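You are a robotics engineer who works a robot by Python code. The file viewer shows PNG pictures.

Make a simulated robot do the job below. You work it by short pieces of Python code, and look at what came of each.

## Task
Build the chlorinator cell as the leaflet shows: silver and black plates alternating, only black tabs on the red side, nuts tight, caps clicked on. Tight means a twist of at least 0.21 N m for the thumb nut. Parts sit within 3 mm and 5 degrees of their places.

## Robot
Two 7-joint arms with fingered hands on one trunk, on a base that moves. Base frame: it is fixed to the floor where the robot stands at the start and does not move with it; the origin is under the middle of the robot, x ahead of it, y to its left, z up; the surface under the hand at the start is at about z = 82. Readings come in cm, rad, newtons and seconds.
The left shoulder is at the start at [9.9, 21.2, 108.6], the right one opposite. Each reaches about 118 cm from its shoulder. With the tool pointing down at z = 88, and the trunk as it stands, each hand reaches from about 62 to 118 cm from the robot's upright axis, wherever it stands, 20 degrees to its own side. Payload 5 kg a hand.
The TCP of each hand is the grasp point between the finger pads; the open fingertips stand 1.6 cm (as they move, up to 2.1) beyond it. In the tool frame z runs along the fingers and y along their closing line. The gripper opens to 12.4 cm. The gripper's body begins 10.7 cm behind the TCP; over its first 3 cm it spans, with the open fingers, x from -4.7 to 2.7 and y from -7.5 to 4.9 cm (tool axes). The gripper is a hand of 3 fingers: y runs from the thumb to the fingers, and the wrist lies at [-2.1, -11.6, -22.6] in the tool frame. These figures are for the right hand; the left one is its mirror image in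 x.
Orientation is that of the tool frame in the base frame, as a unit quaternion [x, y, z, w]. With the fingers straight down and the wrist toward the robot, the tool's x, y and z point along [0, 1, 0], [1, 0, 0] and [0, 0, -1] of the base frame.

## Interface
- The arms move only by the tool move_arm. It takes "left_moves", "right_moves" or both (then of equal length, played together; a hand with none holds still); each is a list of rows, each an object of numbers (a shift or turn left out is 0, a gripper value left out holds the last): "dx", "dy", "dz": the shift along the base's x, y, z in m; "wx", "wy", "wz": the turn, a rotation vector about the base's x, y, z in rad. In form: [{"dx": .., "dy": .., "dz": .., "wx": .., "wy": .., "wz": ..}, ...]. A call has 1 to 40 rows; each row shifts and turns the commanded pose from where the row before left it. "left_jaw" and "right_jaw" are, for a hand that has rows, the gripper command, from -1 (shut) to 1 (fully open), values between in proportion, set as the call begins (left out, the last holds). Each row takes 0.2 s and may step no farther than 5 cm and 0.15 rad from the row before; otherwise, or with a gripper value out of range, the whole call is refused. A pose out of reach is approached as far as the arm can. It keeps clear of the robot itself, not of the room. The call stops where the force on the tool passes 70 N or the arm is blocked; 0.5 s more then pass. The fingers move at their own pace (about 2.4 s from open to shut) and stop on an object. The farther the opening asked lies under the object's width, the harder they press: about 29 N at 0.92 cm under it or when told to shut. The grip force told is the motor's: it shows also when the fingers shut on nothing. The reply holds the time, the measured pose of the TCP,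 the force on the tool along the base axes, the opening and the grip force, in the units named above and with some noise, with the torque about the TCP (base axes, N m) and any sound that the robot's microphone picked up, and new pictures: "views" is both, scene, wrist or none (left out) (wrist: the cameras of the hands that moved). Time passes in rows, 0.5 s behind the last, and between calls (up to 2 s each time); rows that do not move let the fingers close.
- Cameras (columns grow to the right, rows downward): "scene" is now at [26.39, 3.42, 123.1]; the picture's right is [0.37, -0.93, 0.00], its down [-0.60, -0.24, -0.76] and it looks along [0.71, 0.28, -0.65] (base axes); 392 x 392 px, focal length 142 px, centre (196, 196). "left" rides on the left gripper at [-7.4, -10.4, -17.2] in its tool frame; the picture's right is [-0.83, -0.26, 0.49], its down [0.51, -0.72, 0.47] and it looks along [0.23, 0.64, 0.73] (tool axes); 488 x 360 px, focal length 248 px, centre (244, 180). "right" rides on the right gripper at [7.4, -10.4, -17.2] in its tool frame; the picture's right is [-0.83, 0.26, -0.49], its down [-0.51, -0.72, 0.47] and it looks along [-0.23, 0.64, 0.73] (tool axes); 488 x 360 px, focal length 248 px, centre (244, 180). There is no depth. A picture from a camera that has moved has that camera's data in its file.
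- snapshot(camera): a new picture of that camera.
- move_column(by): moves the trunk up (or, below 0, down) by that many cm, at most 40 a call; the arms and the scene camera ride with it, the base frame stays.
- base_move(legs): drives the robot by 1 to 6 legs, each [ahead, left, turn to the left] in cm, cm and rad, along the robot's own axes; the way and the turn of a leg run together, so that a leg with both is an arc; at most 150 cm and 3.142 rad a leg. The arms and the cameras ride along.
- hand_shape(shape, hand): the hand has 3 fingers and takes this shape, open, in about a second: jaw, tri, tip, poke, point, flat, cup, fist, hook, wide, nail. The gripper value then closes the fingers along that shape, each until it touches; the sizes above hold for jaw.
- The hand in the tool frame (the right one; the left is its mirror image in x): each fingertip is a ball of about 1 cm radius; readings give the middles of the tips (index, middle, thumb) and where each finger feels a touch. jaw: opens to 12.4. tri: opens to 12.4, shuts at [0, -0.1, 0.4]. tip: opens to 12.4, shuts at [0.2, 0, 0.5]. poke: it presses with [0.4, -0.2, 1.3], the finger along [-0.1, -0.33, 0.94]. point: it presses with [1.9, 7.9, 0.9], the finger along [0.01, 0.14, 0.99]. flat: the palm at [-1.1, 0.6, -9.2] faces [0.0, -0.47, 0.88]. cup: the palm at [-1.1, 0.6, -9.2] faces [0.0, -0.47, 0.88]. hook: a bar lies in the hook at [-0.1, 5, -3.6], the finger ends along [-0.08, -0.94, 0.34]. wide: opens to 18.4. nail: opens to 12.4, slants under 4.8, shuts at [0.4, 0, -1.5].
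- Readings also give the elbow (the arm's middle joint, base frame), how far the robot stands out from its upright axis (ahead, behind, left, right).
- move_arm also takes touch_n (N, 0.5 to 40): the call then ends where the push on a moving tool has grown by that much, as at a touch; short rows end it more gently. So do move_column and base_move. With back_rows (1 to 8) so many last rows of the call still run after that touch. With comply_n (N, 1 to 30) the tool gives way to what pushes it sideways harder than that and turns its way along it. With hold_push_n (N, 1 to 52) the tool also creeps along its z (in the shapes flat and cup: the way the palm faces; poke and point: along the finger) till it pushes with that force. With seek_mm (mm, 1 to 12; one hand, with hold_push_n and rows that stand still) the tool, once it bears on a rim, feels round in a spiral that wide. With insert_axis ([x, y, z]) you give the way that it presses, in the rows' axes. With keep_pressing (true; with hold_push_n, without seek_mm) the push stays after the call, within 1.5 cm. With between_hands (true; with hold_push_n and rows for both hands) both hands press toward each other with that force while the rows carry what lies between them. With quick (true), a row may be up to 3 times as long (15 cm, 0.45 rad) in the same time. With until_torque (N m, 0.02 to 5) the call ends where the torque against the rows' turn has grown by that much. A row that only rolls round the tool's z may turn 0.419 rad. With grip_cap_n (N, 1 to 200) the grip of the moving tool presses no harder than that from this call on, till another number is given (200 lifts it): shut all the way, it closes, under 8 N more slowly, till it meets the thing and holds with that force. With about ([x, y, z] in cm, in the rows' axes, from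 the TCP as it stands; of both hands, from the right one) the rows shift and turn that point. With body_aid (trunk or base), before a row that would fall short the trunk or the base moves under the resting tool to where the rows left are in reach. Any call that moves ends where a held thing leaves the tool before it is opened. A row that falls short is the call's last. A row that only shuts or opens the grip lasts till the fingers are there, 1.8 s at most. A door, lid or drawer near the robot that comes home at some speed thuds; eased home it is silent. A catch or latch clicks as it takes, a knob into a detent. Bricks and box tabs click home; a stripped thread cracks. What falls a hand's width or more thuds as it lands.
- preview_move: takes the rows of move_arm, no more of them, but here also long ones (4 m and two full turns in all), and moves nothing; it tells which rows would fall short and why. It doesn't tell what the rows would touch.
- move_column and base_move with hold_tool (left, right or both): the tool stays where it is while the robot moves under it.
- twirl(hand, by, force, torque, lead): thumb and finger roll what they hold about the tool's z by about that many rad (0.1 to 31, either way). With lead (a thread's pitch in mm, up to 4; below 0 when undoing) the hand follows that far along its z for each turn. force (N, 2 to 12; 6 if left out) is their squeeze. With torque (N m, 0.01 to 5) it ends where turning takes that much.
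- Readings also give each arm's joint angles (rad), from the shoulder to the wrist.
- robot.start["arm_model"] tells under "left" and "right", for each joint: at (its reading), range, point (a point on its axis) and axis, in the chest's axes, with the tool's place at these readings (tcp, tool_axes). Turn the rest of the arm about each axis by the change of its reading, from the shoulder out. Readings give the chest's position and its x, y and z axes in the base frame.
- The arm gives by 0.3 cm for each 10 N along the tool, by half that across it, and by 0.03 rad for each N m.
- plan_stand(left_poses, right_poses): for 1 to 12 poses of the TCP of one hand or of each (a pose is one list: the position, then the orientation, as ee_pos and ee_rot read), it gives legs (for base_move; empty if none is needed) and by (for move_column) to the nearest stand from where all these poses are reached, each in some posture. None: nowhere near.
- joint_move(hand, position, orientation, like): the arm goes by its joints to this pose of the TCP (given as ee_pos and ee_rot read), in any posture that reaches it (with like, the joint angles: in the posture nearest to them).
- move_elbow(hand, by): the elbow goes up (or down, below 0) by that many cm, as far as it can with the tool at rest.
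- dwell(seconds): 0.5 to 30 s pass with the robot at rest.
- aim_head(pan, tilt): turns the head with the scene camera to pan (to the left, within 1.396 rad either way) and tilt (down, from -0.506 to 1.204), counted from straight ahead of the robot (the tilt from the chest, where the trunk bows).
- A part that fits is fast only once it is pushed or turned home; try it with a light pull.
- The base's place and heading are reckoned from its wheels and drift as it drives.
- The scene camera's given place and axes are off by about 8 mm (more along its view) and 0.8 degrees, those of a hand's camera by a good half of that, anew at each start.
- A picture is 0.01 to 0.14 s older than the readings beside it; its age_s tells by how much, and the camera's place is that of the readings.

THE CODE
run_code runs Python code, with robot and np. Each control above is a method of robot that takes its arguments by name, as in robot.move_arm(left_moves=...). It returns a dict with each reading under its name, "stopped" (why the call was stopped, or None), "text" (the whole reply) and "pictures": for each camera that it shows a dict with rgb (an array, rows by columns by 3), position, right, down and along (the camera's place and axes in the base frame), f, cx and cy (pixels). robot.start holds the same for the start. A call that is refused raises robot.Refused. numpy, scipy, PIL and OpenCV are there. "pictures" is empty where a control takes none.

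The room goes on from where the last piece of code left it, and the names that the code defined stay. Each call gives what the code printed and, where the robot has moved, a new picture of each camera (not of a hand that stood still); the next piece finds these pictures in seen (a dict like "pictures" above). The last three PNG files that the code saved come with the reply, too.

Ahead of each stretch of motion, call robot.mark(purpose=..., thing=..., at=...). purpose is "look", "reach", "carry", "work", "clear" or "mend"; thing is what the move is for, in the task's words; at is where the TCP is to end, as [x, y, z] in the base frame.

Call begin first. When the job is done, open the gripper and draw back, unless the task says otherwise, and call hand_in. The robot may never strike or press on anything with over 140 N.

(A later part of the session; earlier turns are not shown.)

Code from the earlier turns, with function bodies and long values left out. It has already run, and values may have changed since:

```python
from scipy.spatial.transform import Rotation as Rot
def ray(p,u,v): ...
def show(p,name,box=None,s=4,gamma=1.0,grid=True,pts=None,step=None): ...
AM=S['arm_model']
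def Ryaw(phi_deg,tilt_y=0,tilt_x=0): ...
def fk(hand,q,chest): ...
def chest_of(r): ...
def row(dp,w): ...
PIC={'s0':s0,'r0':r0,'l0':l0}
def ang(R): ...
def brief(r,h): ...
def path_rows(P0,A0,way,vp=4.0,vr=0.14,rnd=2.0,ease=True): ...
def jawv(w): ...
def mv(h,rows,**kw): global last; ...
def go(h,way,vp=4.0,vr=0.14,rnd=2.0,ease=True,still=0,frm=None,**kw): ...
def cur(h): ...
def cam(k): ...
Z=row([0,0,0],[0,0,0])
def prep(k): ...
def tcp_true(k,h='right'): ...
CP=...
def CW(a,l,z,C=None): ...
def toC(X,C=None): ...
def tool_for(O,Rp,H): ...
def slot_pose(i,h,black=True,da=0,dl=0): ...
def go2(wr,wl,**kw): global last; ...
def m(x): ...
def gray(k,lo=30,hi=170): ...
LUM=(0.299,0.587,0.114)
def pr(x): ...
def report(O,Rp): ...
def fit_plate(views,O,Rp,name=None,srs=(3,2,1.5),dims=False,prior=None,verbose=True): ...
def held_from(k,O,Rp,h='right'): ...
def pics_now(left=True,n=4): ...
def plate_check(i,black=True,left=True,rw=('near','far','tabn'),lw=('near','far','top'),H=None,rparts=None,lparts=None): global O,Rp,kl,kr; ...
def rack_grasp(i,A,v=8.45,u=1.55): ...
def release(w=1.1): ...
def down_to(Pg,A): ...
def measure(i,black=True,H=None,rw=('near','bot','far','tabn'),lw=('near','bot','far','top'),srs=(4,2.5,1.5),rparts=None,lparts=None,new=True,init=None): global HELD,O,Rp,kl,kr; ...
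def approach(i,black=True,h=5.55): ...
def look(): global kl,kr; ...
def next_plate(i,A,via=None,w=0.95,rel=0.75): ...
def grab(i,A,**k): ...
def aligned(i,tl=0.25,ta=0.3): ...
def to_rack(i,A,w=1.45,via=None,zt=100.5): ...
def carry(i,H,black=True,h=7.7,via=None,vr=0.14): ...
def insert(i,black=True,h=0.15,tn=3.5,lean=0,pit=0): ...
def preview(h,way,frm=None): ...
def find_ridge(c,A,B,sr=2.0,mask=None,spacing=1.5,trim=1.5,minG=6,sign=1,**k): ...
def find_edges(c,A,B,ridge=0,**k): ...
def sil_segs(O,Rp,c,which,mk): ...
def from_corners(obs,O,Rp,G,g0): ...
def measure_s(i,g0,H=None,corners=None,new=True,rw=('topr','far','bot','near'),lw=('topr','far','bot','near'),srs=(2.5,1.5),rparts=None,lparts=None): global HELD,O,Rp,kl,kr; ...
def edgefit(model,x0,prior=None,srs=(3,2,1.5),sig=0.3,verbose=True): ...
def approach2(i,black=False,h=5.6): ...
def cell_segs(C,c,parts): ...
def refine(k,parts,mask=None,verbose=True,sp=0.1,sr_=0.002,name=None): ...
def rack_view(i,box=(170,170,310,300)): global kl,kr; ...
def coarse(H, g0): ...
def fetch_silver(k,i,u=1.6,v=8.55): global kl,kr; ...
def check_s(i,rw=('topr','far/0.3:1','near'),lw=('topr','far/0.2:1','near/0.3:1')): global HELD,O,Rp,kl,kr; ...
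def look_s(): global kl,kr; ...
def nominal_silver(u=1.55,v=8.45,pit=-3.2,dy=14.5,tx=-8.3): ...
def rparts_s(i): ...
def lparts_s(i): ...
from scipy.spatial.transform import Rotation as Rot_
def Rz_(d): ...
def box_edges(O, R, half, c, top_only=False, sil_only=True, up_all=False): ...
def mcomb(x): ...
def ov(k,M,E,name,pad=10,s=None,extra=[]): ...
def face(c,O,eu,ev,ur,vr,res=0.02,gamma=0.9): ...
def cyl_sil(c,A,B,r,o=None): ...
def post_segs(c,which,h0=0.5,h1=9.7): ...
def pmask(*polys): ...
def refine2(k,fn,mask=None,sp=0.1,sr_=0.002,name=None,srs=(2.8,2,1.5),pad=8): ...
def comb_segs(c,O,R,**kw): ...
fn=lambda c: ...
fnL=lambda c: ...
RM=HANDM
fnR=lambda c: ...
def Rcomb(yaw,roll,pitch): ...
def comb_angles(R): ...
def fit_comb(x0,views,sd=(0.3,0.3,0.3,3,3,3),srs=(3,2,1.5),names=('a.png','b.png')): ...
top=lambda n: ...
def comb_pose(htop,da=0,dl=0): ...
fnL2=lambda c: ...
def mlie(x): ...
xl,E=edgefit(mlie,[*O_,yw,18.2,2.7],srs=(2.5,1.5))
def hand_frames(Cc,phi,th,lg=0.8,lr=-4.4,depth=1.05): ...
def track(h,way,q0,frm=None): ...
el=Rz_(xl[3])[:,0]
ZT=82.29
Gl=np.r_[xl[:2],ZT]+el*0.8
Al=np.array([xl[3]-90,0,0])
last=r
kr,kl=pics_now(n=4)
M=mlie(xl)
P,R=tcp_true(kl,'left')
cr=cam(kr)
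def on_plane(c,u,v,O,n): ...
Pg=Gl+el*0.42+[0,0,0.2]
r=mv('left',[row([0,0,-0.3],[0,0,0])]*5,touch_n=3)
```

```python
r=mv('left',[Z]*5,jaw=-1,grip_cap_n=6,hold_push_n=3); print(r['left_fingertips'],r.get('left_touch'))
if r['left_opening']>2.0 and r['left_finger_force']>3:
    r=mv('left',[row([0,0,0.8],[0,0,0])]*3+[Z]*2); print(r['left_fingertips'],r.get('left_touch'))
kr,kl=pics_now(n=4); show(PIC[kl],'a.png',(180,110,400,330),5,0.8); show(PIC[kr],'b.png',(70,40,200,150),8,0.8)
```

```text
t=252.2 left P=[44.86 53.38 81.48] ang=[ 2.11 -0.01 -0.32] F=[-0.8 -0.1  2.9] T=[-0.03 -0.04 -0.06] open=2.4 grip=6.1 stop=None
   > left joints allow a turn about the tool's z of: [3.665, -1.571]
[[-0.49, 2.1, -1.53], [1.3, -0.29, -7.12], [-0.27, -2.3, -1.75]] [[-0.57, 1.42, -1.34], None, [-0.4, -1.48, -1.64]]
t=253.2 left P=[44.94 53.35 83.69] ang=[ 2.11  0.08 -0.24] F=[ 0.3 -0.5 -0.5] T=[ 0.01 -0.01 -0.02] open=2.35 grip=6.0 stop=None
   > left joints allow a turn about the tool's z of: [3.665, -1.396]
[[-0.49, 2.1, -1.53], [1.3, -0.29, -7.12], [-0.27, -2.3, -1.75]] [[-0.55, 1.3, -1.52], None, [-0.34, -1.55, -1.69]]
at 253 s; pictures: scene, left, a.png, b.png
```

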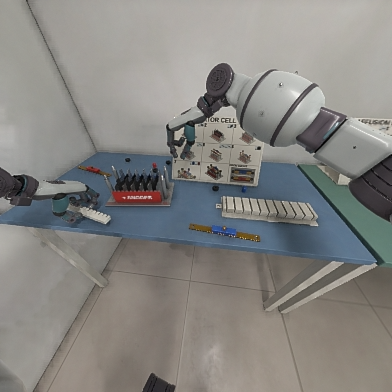

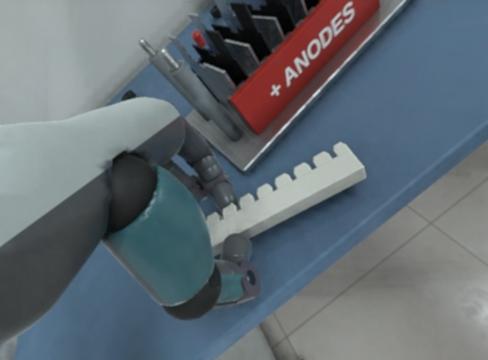

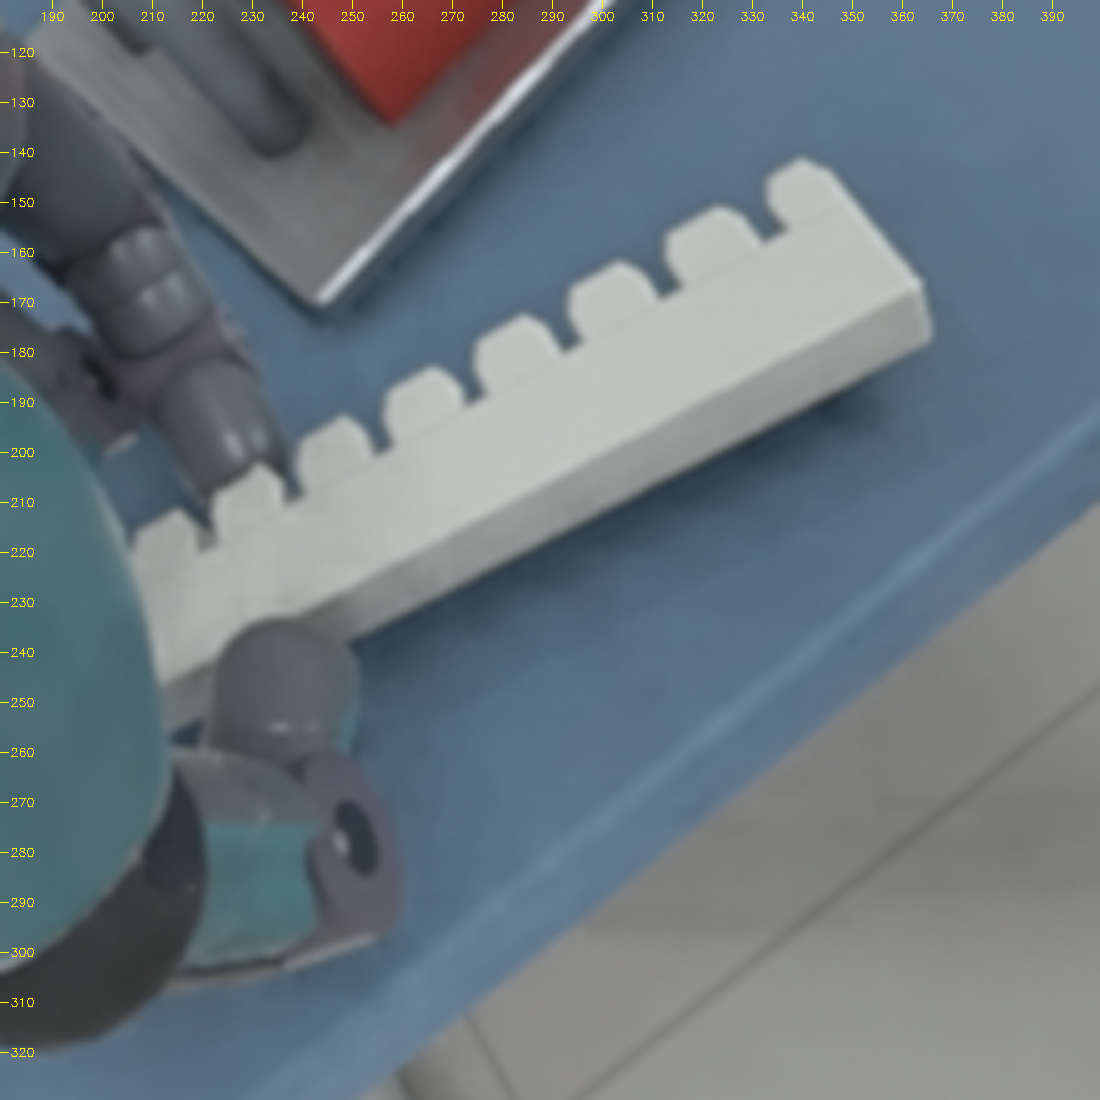

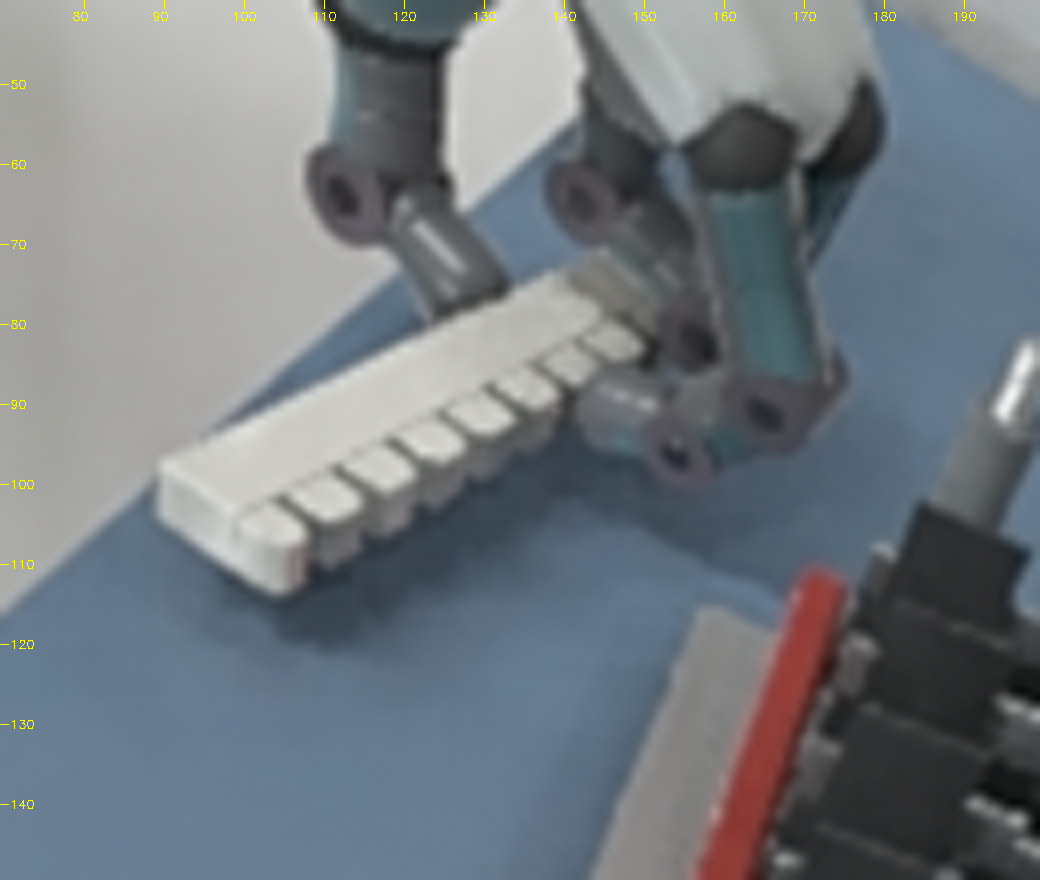

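```python
COMBH=np.array([18.3,1.42,2.82])/2
LMn=pmask([(0,100),(180,90),(240,190),(238,210),(212,222),(215,240),(250,228),(262,300),(200,325),(0,360)])
refine2(kr,fnR,RM); refine2(kl,lambda c:cell_segs(CP,c,['rbo','rLv','rLt','bL','bN','rRv']),LMn)
P,R=tcp_true(kl,'left'); O0=P+R@[-0.45-0.8,-0.1,-1.5]
notteeth=lambda n: not(n[0]==0 and n[2]<0) and not (n[0]==1 and n[2]<0)
xg=fit_comb(np.r_[O0,92.2,-90+0.01,0],[(kl,LMn,notteeth),(kr,RM|pmask([(120,60),(180,60),(180,100),(140,100),(135,80),(120,84)]),notteeth)],srs=(4,3,2,1.5)) if False else None
def fit_comb2(O0,R0,views,sd=(0.3,0.3,0.3,3,3,3),srs=(4,3,2,1.5),names=('a.png','b.png')):
    pose_=lambda x:(O0+x[:3],R0@Rot_.from_rotvec(np.radians(x[3:])).as_matrix())
    def m_(x):
        out=[]
        for k,mk,sel in views:
            c=prep(k)
            for A,B,n in box_edges(*pose_(x),COMBH,c,sil_only=False):
                if sel(n): out.append((c,A,B,dict(ch=LUM,mask=mk)))
        return out
    x,E=edgefit(m_,np.zeros(6),lambda x:x/np.array(sd),srs=srs); M=m_(x)
    for (k,_,_),nm in zip(views,names): ov(k,M,E,nm,pad=14)
    return pose_(x)
Og,Rg=fit_comb2(O0,Rz_(92.2)@Rot_.from_euler('x',-90,degrees=True).as_matrix(),[(kl,LMn,notteeth),(kr,RM|pmask([(120,60),(180,60),(180,100),(140,100),(135,80),(120,84)]),notteeth)])
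HG=held_from(kl,Og,Rg,'left'); print(HG)
```

```text
r63 dp [-0.07 -0.03 -0.01  0.04  0.1  -0.  ] n 20 rms 0.49 [ 0.3 -0.5 -0.  -0.2  1.3 -0.1 -0.   0.4  1.1 -0.2  1.  -0.2  0.2  0.1  0.  -0.1 -0.2  0.1 -0.1  0.3]
l54 dp [ 0.02 -0.01 -0.04  0.    0.06 -0.03] n 6 rms 0.22 [ 0.2  0.4 -0.2 -0.1 -0.1 -0. ]
fit [-0.09 -0.04  0.19 -0.23 -0.18 -2.36] sd [0.02 0.01 0.04 0.43 0.19 0.31]
   edges [(88, -0.01, 0.09), (86, -0.04, 0.09), (6, 0.02, 0.1), 0, (20, -0.07, 0.17), 0, (22, 0.01, 0.08), (3, -0.5, 0.1), (11, -0.16, 0.26), (11, 0.27, 0.1), 0]
(array([-1.28, -0.19, -1.69]), array([[ 1.  ,  0.04, -0.01],
       [-0.01,  0.  , -1.  ],
       [-0.04,  1.  ,  0.  ]]))
at 253 s; pictures: a.png, b.png
```

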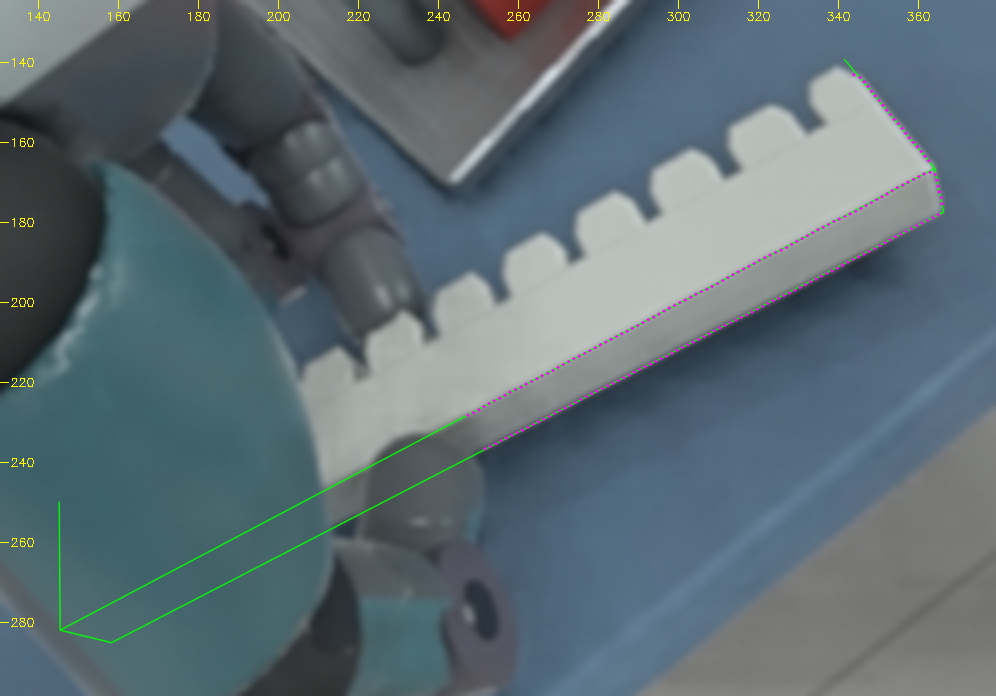

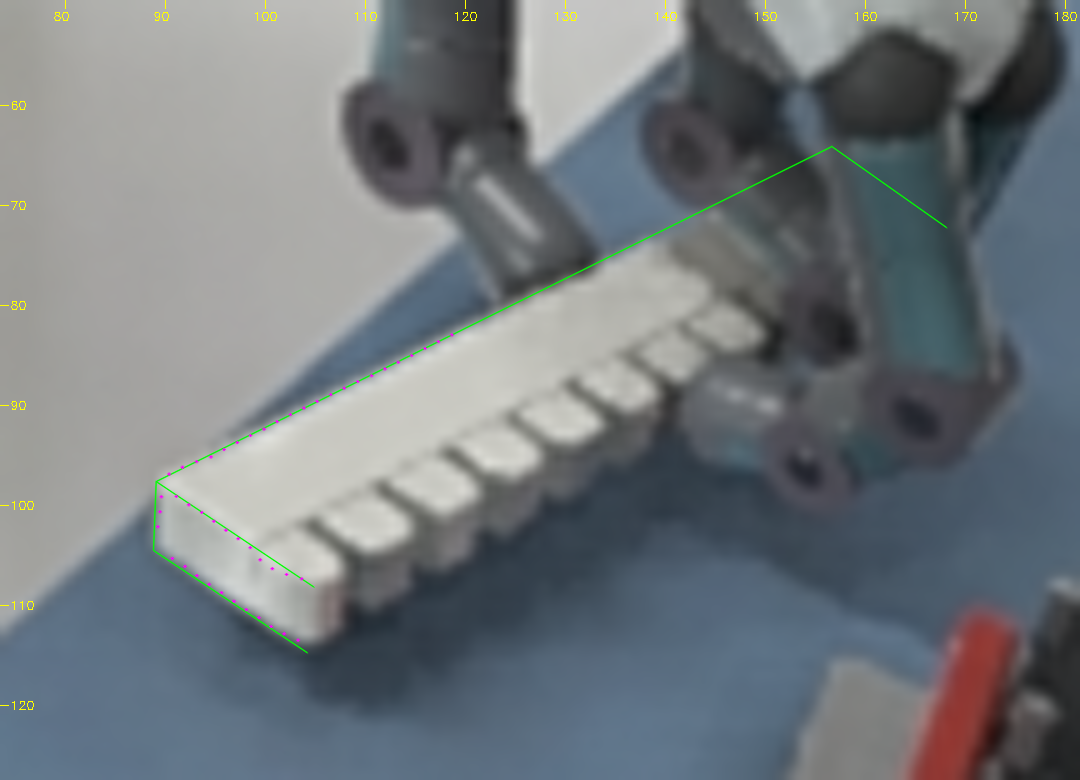

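```python
Cc=np.array([47.5,62.5,88.8]); PHI,TH=50,30
g_,r_,e,t,v=hand_frames(Cc,PHI,TH)
Rco=np.stack([e,np.cross(-t,e),-t],1); Pgl,Rgl=tool_for(Cc,Rco,HG); Agl=ang(Rgl); print(Pgl,Agl,r_)
Pl,Rl_=cur('left'); Al0=ang(Rl_); Pr,Rr=cur('right'); Ar=ang(Rr)
wl=[(Pl+[0.3,5,1.5],Al0+[5,0,3]),(Pgl,Agl)]
wr=[(Pr+[-4,1,4],Ar+[-5,0,-3]),(np.array([52,38,104.]),np.array([70,0,-30.])),(r_[0]-t*15+[0,0,1],r_[1]+[3,0,10])]
track('right',wr,np.array(last['right_joint angles'])); track('left',wl,np.array(last['left_joint angles'])); preview('right',wr); preview('left',wl)
robot.mark(purpose='mend',thing='comb',at=[float(v_) for v_ in r_[0]])
r=robot.hand_shape(shape='jaw',hand='right'); last=r
a_=path_rows(Pr,Ar,wr,vp=2.8,vr=0.1,rnd=4); b_=path_rows(Pl,Al0,wl,vp=1.2,vr=0.065,rnd=2); n_=max(len(a_),len(b_))+2; print(len(a_),len(b_))
r=robot.move_arm(right_moves=a_+[Z]*(n_-len(a_)),left_moves=b_+[Z]*(n_-len(b_)),right_jaw=jawv(4.0)); last=r; brief(r,'right'); brief(r,'left')
print(r['right_elbow'],r['right_joint angles'],r['left_elbow'],r['left_joint angles'],r.get('left_touch'))
kr,kl=pics_now(n=4); show(PIC[kl],'a.png',(150,60,488,360),3,0.8); show(PIC[kr],'b.png',(100,100,340,340),4,0.8)
```

```text
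[46.12 62.74 87.2 ] [50.79 -2.01 30.1 ] (array([50.43, 59.14, 89.2 ]), array([ 50.,   0., -60.]))
   right q [ 1.76 -0.22 -1.49  2.07 -0.16 -1.33  1.2 ] err 0.00 margin 0.18 worst 0.18 elbow [51. -7. 89.] wrist [ 29.  28. 103.] camclear 11.0
   left q [-0.4   1.28  1.25  1.98  1.43 -1.72  1.01] err 0.00 margin 0.29 worst 0.15 elbow [  2.  68. 102.] wrist [ 45.  66. 112.] camclear 10.9
3 every row is in reach
3 every row is in reach
16 19
t=258.5 right P=[41.98 49.24 97.79] ang=[ 52.79  -0.04 -49.95] F=[0.6 0.2 0.4] T=[-0.02  0.01  0.01] open=3.96 grip=0.0 stop=None
   > left joints allow a turn about the tool's z of: [2.443, -0.524]
   > right joints allow a turn about the tool's z of: [0.698, -1.745]
t=258.5 left P=[46.15 62.93 87.47] ang=[50.92 -2.28 29.83] F=[-0.2  0.5  0.1] T=[ 0.01 -0.02  0.  ] open=2.3 grip=5.6 stop=None
   > left joints allow a turn about the tool's z of: [2.443, -0.524]
   > right joints allow a turn about the tool's z of: [0.698, -1.745]
[54.57, -7.47, 97.73] [1.969, -0.216, -1.592, 2.072, -0.103, -1.365, 1.422] [3.16, 67.25, 97.61] [-0.065, 1.232, 1.012, 1.976, 1.347, -1.833, 0.983] [[-0.48, 1.36, -1.54], None, [-0.18, -1.42, -1.56]]
at 259 s; pictures: scene, right, left, a.png, b.png
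```

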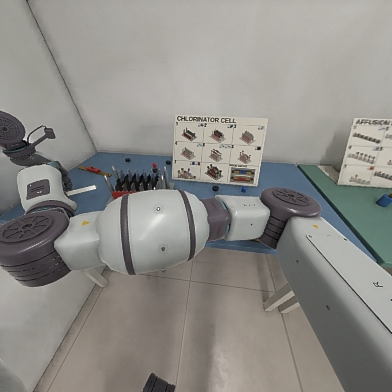

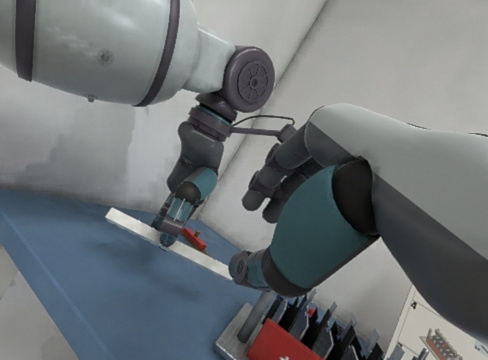

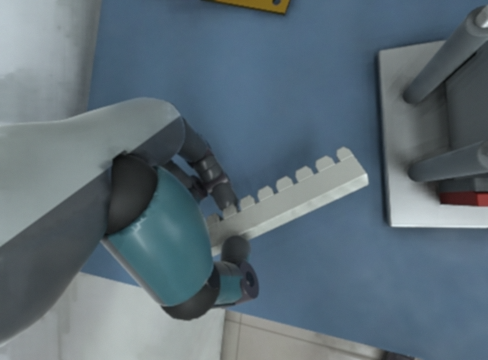

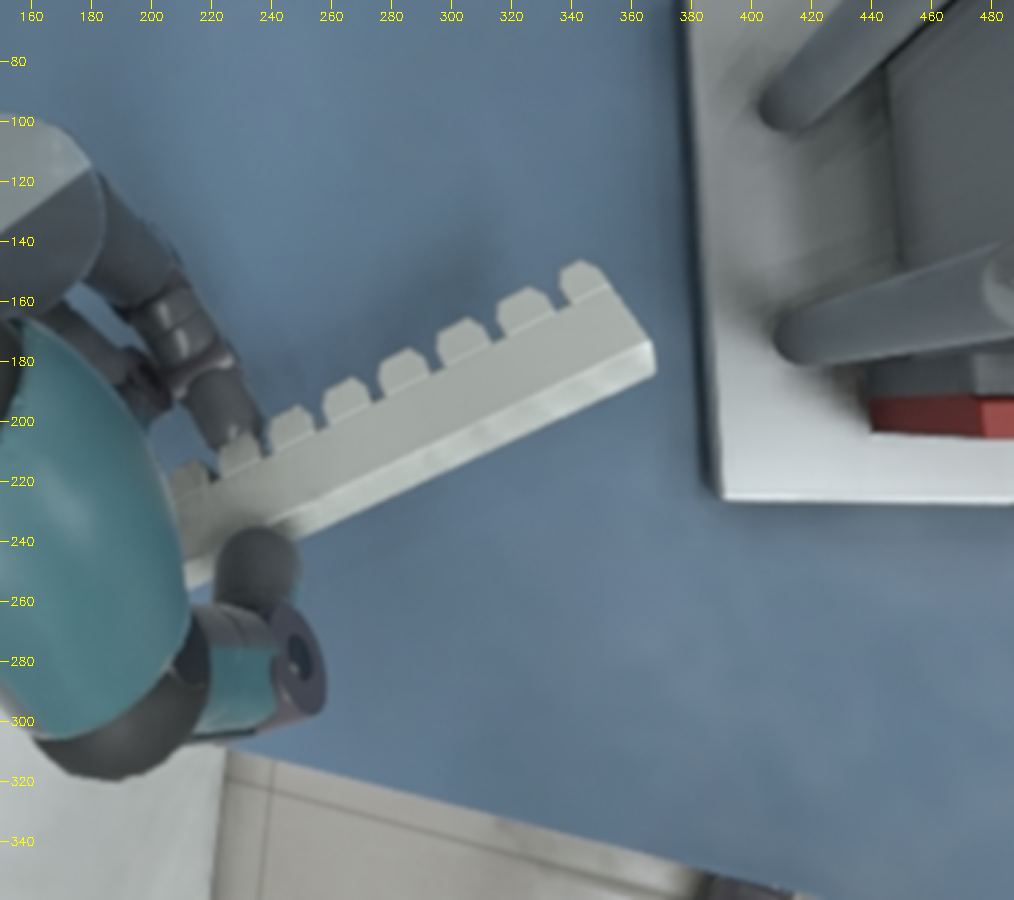

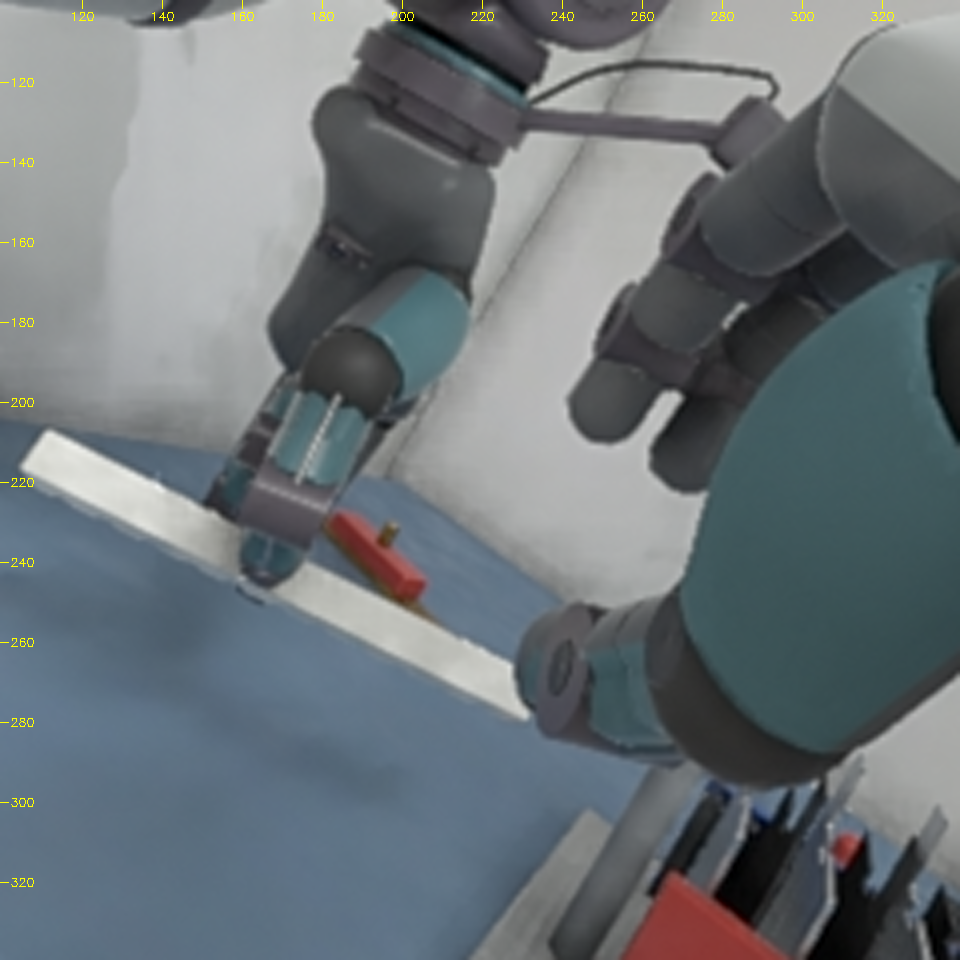

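```python
ch=chest_of(last)
LMn=pmask([(0,100),(180,90),(240,190),(238,210),(212,222),(215,240),(250,228),(262,300),(200,325),(0,360)])
RMj=pmask([(488,100),(310,100),(238,190),(240,215),(262,228),(262,245),(226,252),(226,285),(300,300),(488,360)])
refine2(kl,lambda c:cell_segs(CP,c,['rbo','rLv','rLt','bLL','bN'])+post_segs(c,[(1,1),(-1,1)]),LMn,name='c.png')
P,R=tcp_true(kl,'left'); O0=P+R@HG[0]; R0=R@HG[1]
RM3=RMj|pmask([(148,200),(185,200),(180,252),(148,240)])
Og,Rg=fit_comb2(O0,R0,[(kl,LMn,notteeth),(kr,RM3,lambda n:n[0]!=2 and n[2]>0)],sd=(0.2,0.2,0.2,3,3,3))
HG2=held_from(kl,Og,Rg,'left'); print(HG2,Og)
def ik2(h,P,R,q,iters=30):
    rg=np.array(AM[h]['range'])
    for it in range(iters):
        p,r,pts,ax=fk(h,q,ch); e_=np.r_[(P-p)/30,Rot.from_matrix(R@r.T).as_rotvec()]; J=np.r_[np.cross(ax,p-pts).T/30,ax.T]
        q=q+J.T@np.linalg.solve(J@J.T+1e-4*np.eye(6),e_)*0.5
    return q,pts
def selfmotion(h,P,R,q):
    q,_=ik2(h,P,R,np.array(q)); out=[]
    for sgn in (-1,1):
        qq=q.copy(); prev=None
        for i in range(8):
            p,r,pts,ax=fk(h,qq,ch); J=np.r_[np.cross(ax,p-pts).T/30,ax.T]; n=np.linalg.svd(J)[2][-1]
            n=n*np.sign(n[0])*sgn if prev is None else n*np.sign(n@prev); prev=n
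            qq,pts=ik2(h,P,R,qq+0.2*n,12); out.append((sgn*(i+1),qq,pts[3]))
    out.append((0,q,fk(h,q,ch)[2][3]))
    for i,qq,el_ in sorted(out,key=lambda z:z[0])[::2]: print(i,qq,el_.round())
selfmotion('right',r_[0],Ryaw(*r_[1]),last['right_joint angles'])
```

```text
l55 dp [-0.08  0.05 -0.08  0.01 -0.03  0.04] n 9 rms 0.35 [-0.6  0.2  0.1 -0.1  0.5 -0.   0.1  0.1 -0.7]
fit [-0.06 -0.09 -0.31  2.22  2.47 -0.17] sd [0.01 0.01 0.02 0.48 0.13 0.1 ]
   edges [(85, 0.03, 0.12), (85, -0.06, 0.05), (6, 0.02, 0.13), 0, (21, 0.02, 0.27), 0, (60, 0.14, 0.12), (74, -0.12, 0.08), 0, (5, -1.2, 0.03)]
(array([-1.28, -0.13, -1.37]), array([[ 1.  ,  0.04,  0.04],
       [ 0.04, -0.04, -1.  ],
       [-0.04,  1.  , -0.04]])) [47.3  62.43 88.69]
-8 [ 0.94 -0.42 -1.16  1.66 -0.62 -0.6   0.63] [24.  1. 69.]
-6 [ 1.15 -0.35 -1.28  1.66 -0.66 -0.73  0.91] [32. -1. 71.]
-4 [ 1.37 -0.31 -1.43  1.66 -0.64 -0.87  1.17] [40. -3. 76.]
-2 [ 1.6  -0.29 -1.58  1.66 -0.58 -1.01  1.41] [47. -4. 83.]
0 [ 1.84 -0.31 -1.73  1.66 -0.49 -1.13  1.65] [51. -3. 92.]
2 [ 2.07 -0.37 -1.88  1.66 -0.37 -1.24  1.88] [ 53.  -1. 102.]
4 [ 2.3  -0.45 -2.02  1.66 -0.24 -1.31  2.13] [ 51.   2. 111.]
6 [ 2.52 -0.56 -2.13  1.66 -0.09 -1.35  2.37] [ 47.   7. 119.]
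8 [ 2.75 -0.69 -2.22  1.66  0.06 -1.35  2.62] [ 41.  11. 125.]
at 259 s; pictures: c.png, a.png, b.png
```

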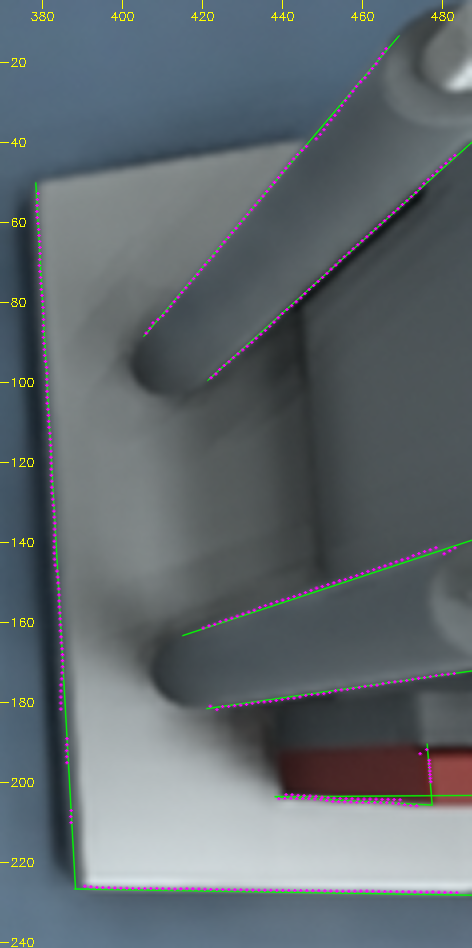

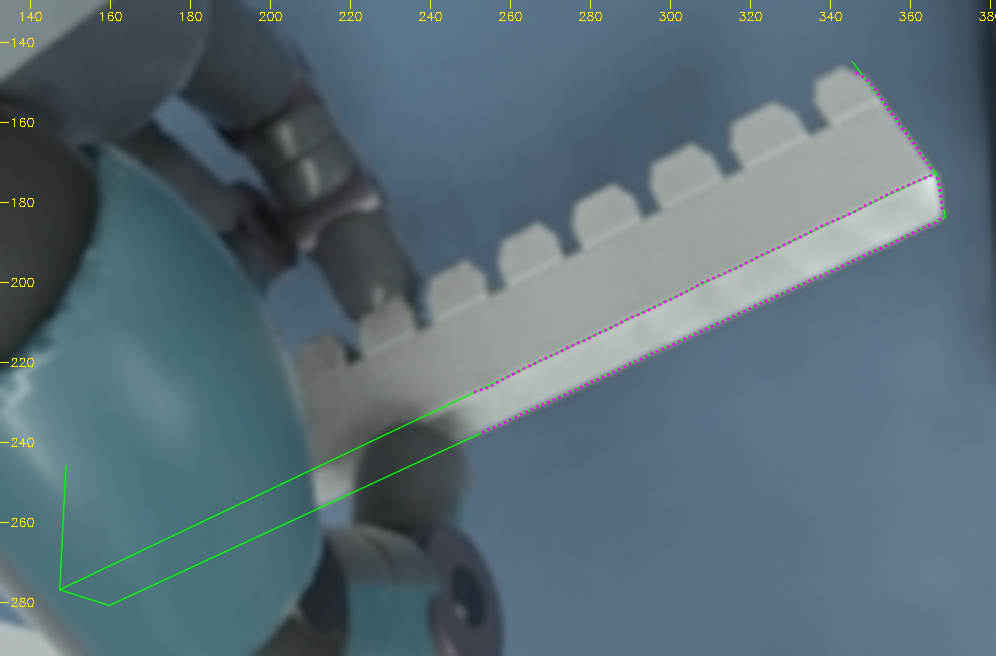

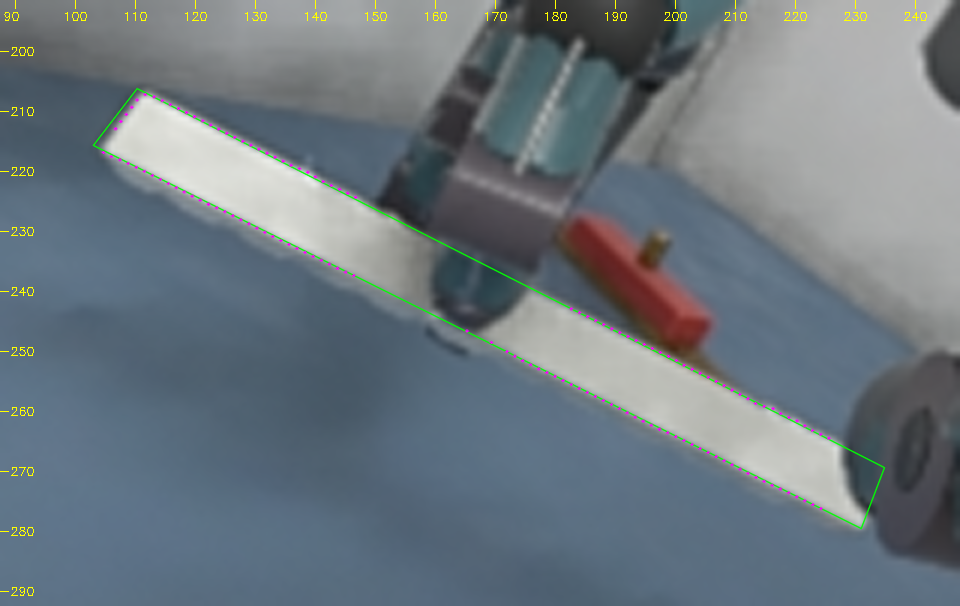

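```python
def recv_pose(Og,Rg,back=0): return Og+Rg@[-4.4,0.05,1.41-0.65+back], Rg@np.diag([1,-1,-1.])
Pq,Rq=recv_pose(Og,Rg,9); print(Pq,ang(Rq))
r=go('right',[(Pq,ang(Rq))],frm=cur('right'),vp=1.8,vr=0.06); print(r['right_elbow'],r['right_joint angles'])
if r['right_elbow'][2]>91.5:
    Pq,Rq=recv_pose(Og,Rg,3.2); r=go('right',[(Pq,ang(Rq))],frm=cur('right'),vp=1.6,vr=0.06,still=3); print(r['right_elbow'],r['right_joint angles'],r['right_fingertips'],r.get('left_touch'))
kr,kl=pics_now(n=4); show(PIC[kl],'a.png',(170,100,450,360),4,0.8); show(PIC[kr],'b.png',(40,100,320,340),4,0.8)
```

```text
[44.91 53.4  93.91] [ 47.95  -1.4  -58.07]
t=260.0 right P=[44.68 53.39 93.96] ang=[ 48.25  -1.49 -57.87] F=[-0.4 -0.7  0.2] T=[-0.02  0.01 -0.02] open=3.96 grip=0.1 stop=None
   > right joints allow a turn about the tool's z of: [0.524, -1.745]
[49.87, -5.27, 87.78] [1.724, -0.264, -1.614, 1.911, -0.436, -1.279, 1.333]
at 260 s; pictures: scene, right, a.png, b.png
```

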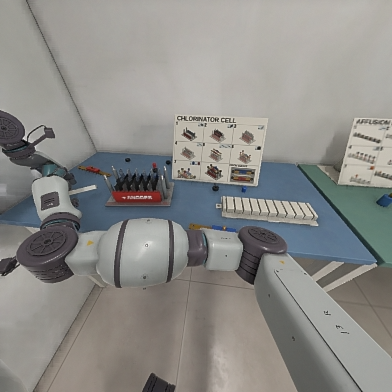

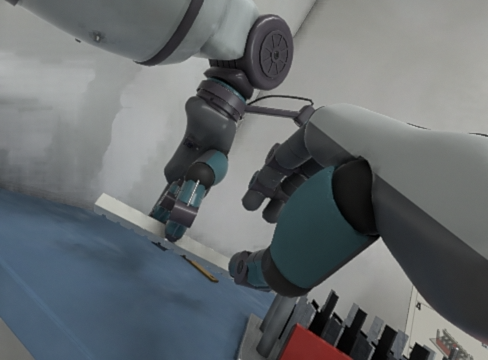

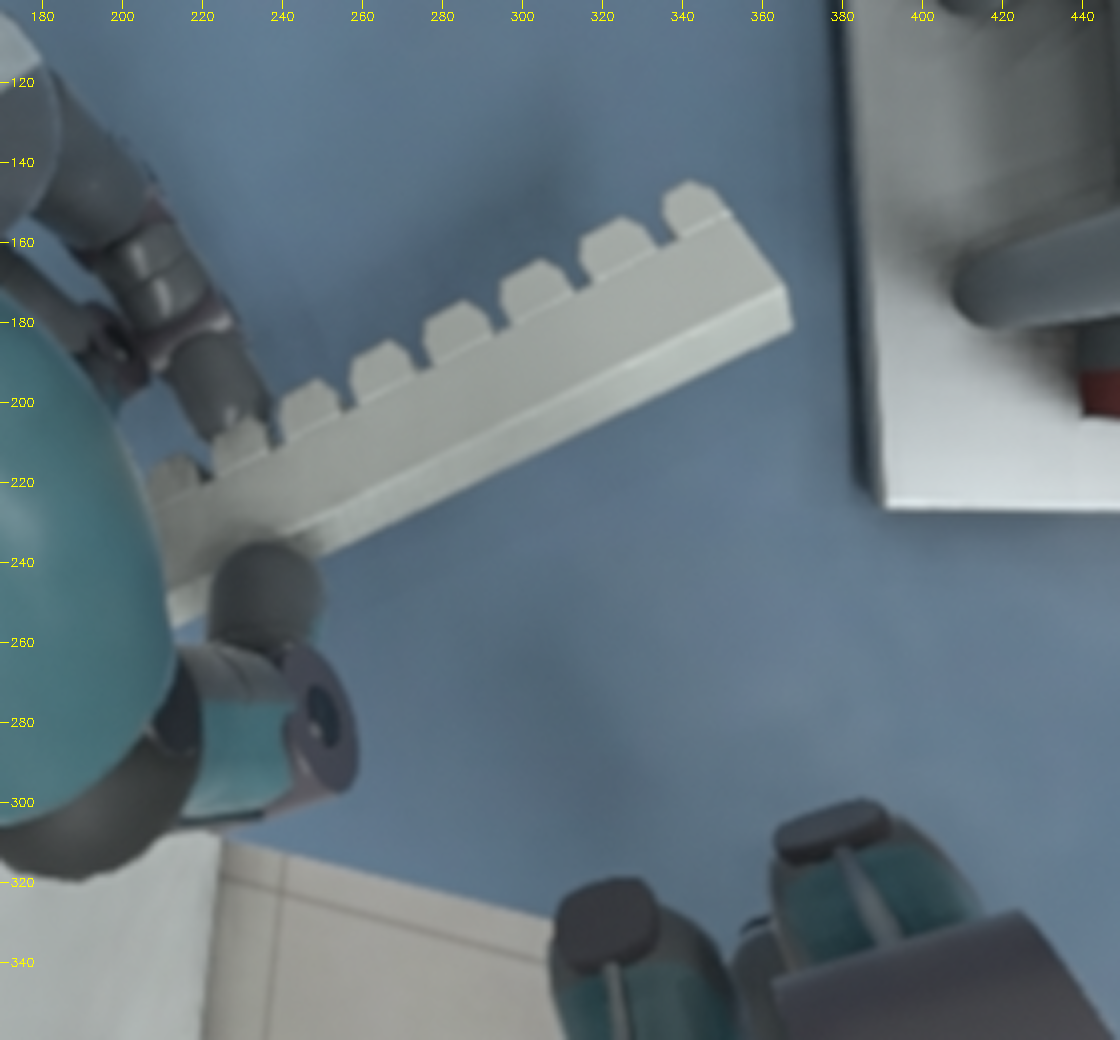

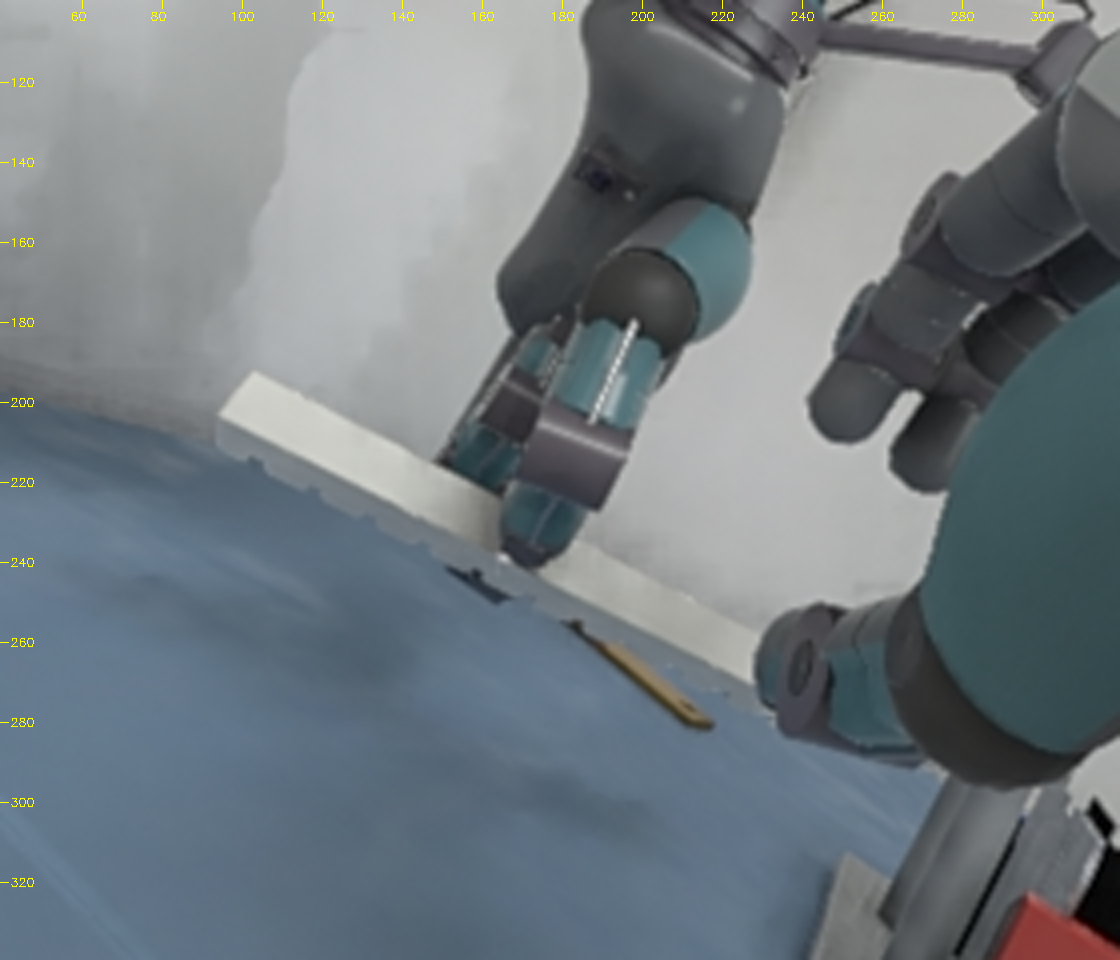

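```python
r=robot.move_elbow(hand='right',by=14); last=r; print(r['right_elbow'],r['right_joint angles'],r['stopped'],r.get('left_touch'))
if r['right_elbow'][2]>96:
    Pq,Rq=recv_pose(Og,Rg,3.2); r=go('right',[(Pq,ang(Rq))],frm=cur('right'),vp=1.6,vr=0.06,still=3); print(r['right_elbow'],r['right_joint angles'],r['right_fingertips'],r.get('left_touch'))
kr,kl=pics_now(n=4); show(PIC[kl],'a.png',(170,100,450,360),4,0.8); show(PIC[kr],'b.png',(40,100,320,340),4,0.8)
```

```text
[54.04, -3.59, 101.43] [2.054, -0.304, -1.777, 1.911, -0.295, -1.405, 1.667] None [[-0.52, 1.3, -1.47], None, [-0.3, -1.56, -1.68]]
t=263.1 right P=[48.18 56.79 90.98] ang=[ 47.86  -1.44 -57.81] F=[-0.4 -1.   0.3] T=[-0.04 -0.01  0.  ] open=3.96 grip=0.1 stop=None
   > right joints allow a turn about the tool's z of: [0.524, -1.745]
[50.62, -3.6, 90.68] [1.794, -0.3, -1.677, 1.759, -0.438, -1.222, 1.478] [[0.93, 3.0, 0.47], [-1.55, 2.81, 0.52], [0.05, -3.07, 0.48]] [[-0.52, 1.39, -1.46], None, [-0.25, -1.52, -1.69]]
at 263 s; pictures: scene, right, a.png, b.png
```

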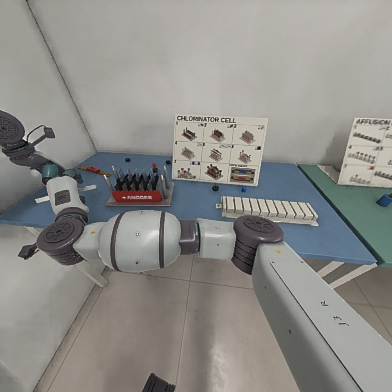

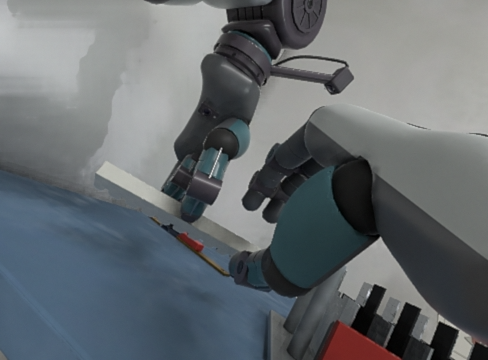

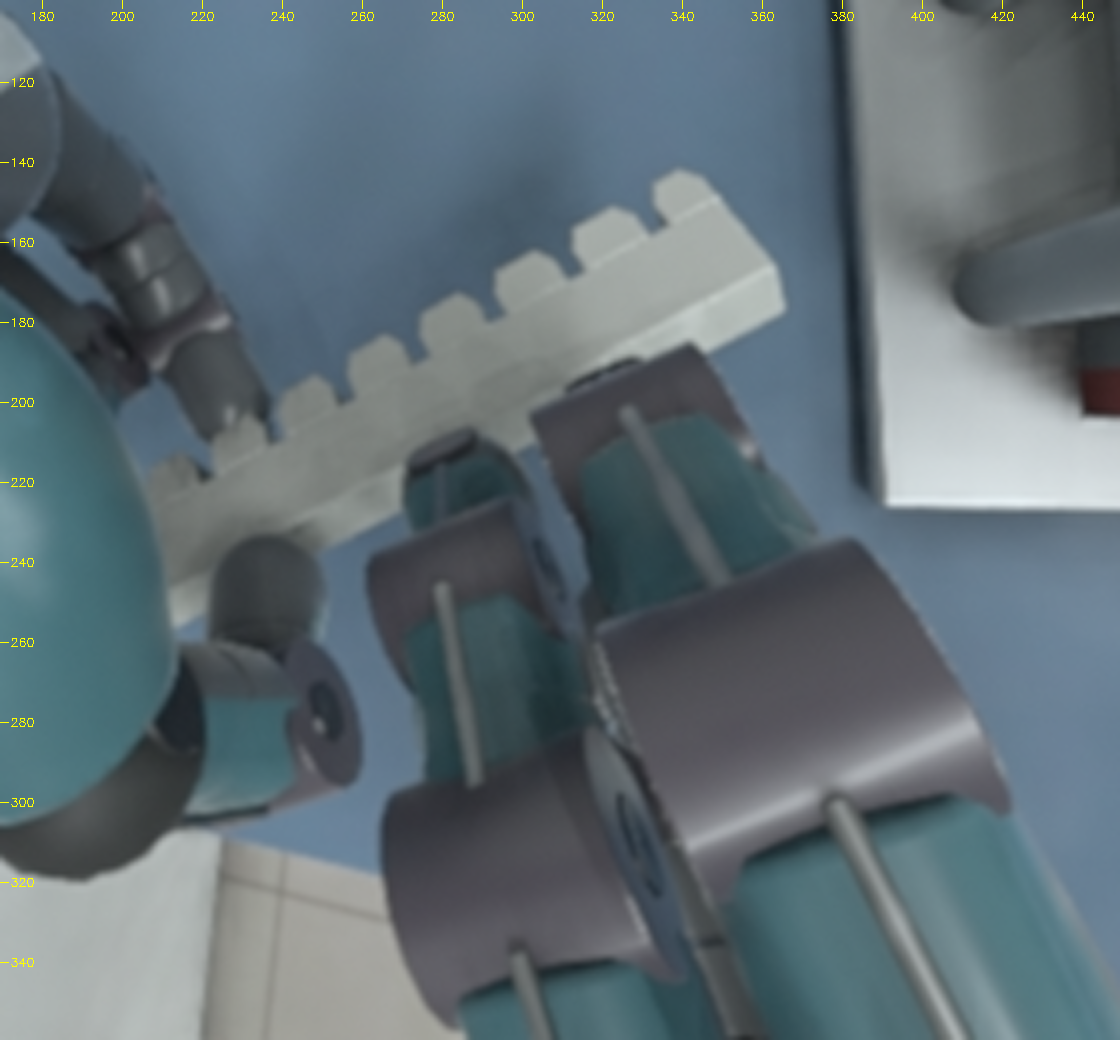

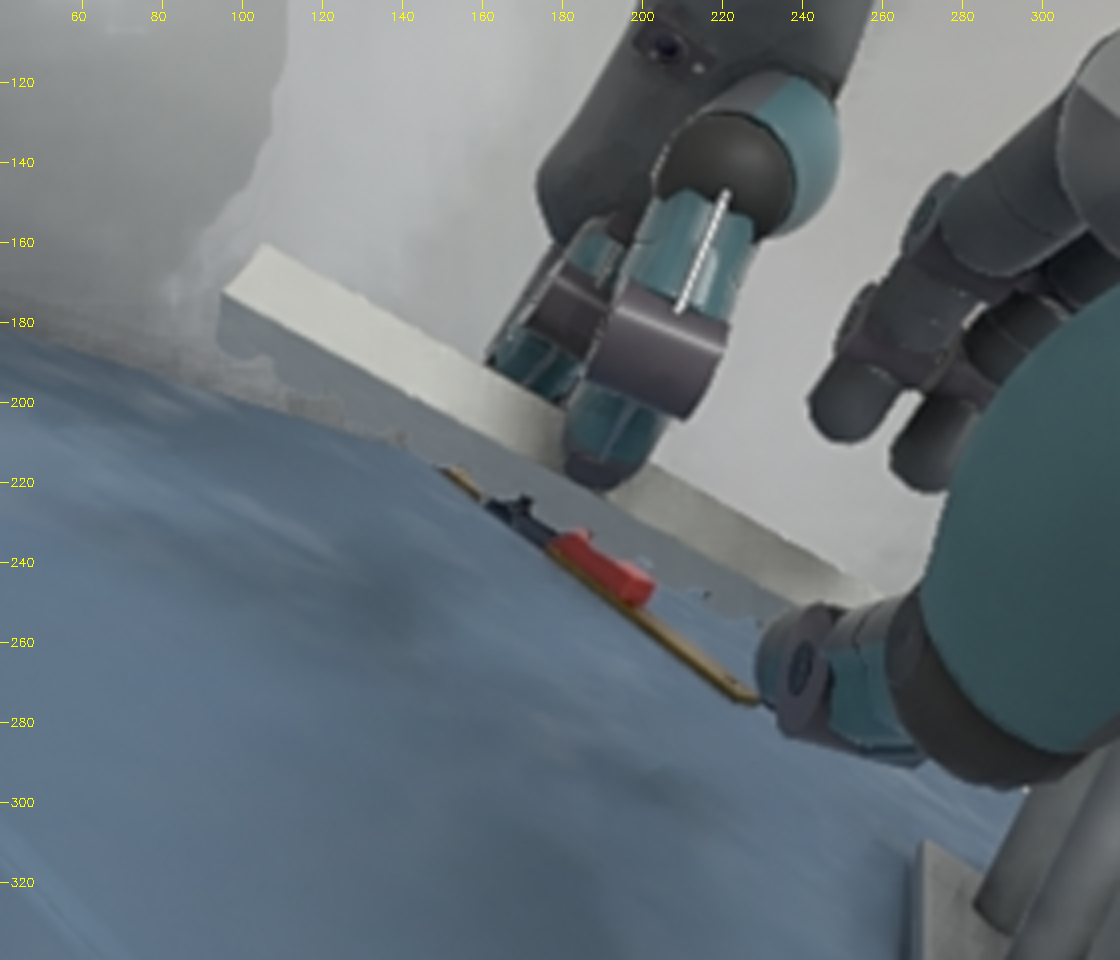

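```python
LM4=LMn|pmask([(262,235),(268,208),(290,203),(303,200),(345,183),(400,240),(430,360),(260,360)])
refine2(kl,lambda c:cell_segs(CP,c,['rbo','rLv','rLt','bLL','bN'])+post_segs(c,[(1,1),(-1,1)]),LM4)
refine2(kr,lambda c:cell_segs(CP,c,['rLv','rLt','rto','bL'])+post_segs(c,[(-1,1,1,9)]),RMj,name='c.png')
P,R=tcp_true(kl,'left'); O0=P+R@HG2[0]; R0=R@HG2[1]
RM4=RMj|pmask([(158,180),(225,180),(205,225),(178,226),(176,205),(158,198)])
Og,Rg=fit_comb2(O0,R0,[(kl,LM4,notteeth),(kr,RM4,lambda n:n[0]!=2 and n[2]>0)],sd=(0.2,0.2,0.2,4,4,4),srs=(6,4,3,2,1.5))
HG2=held_from(kl,Og,Rg,'left'); print(HG2,Og); Pr,Rr=tcp_true(kr); print('comb in right tool',held_from(kr,Og,Rg))
```

```text
l57 dp [-0.05 -0.01  0.14  0.12  0.07  0.19] n 9 rms 0.38 [-0.7  0.2 -0.6  0.2  0.2 -0.   0.   0.2 -0.6]
r66 dp [ 0.1   0.11  0.06  0.03 -0.04  0.04] n 6 rms 0.53 [ 0.1 -1.2  0.1 -0.1 -0.5  0.2]
fit [ 0.18 -0.02 -0.24  0.9   2.02 -1.96] sd [0.01 0.01 0.02 0.67 0.12 0.1 ]
   edges [(26, -0.0, 0.66), (8, -0.04, 0.35), 0, 0, (18, -0.11, 0.54), 0, (73, -0.1, 0.23), (93, -0.0, 0.26), 0, (9, 0.04, 0.43)]
(array([-1.42,  0.08, -1.21]), array([[ 0.99,  0.08,  0.07],
       [ 0.07, -0.05, -1.  ],
       [-0.07,  1.  , -0.06]])) [47.44 62.4  88.67]
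comb in right tool (array([ 4.38, -0.11,  4.03]), array([[ 1.  ,  0.03,  0.03],
       [ 0.03, -1.  ,  0.02],
       [ 0.03, -0.02, -1.  ]]))
at 263 s; pictures: c.png, a.png, b.png
```

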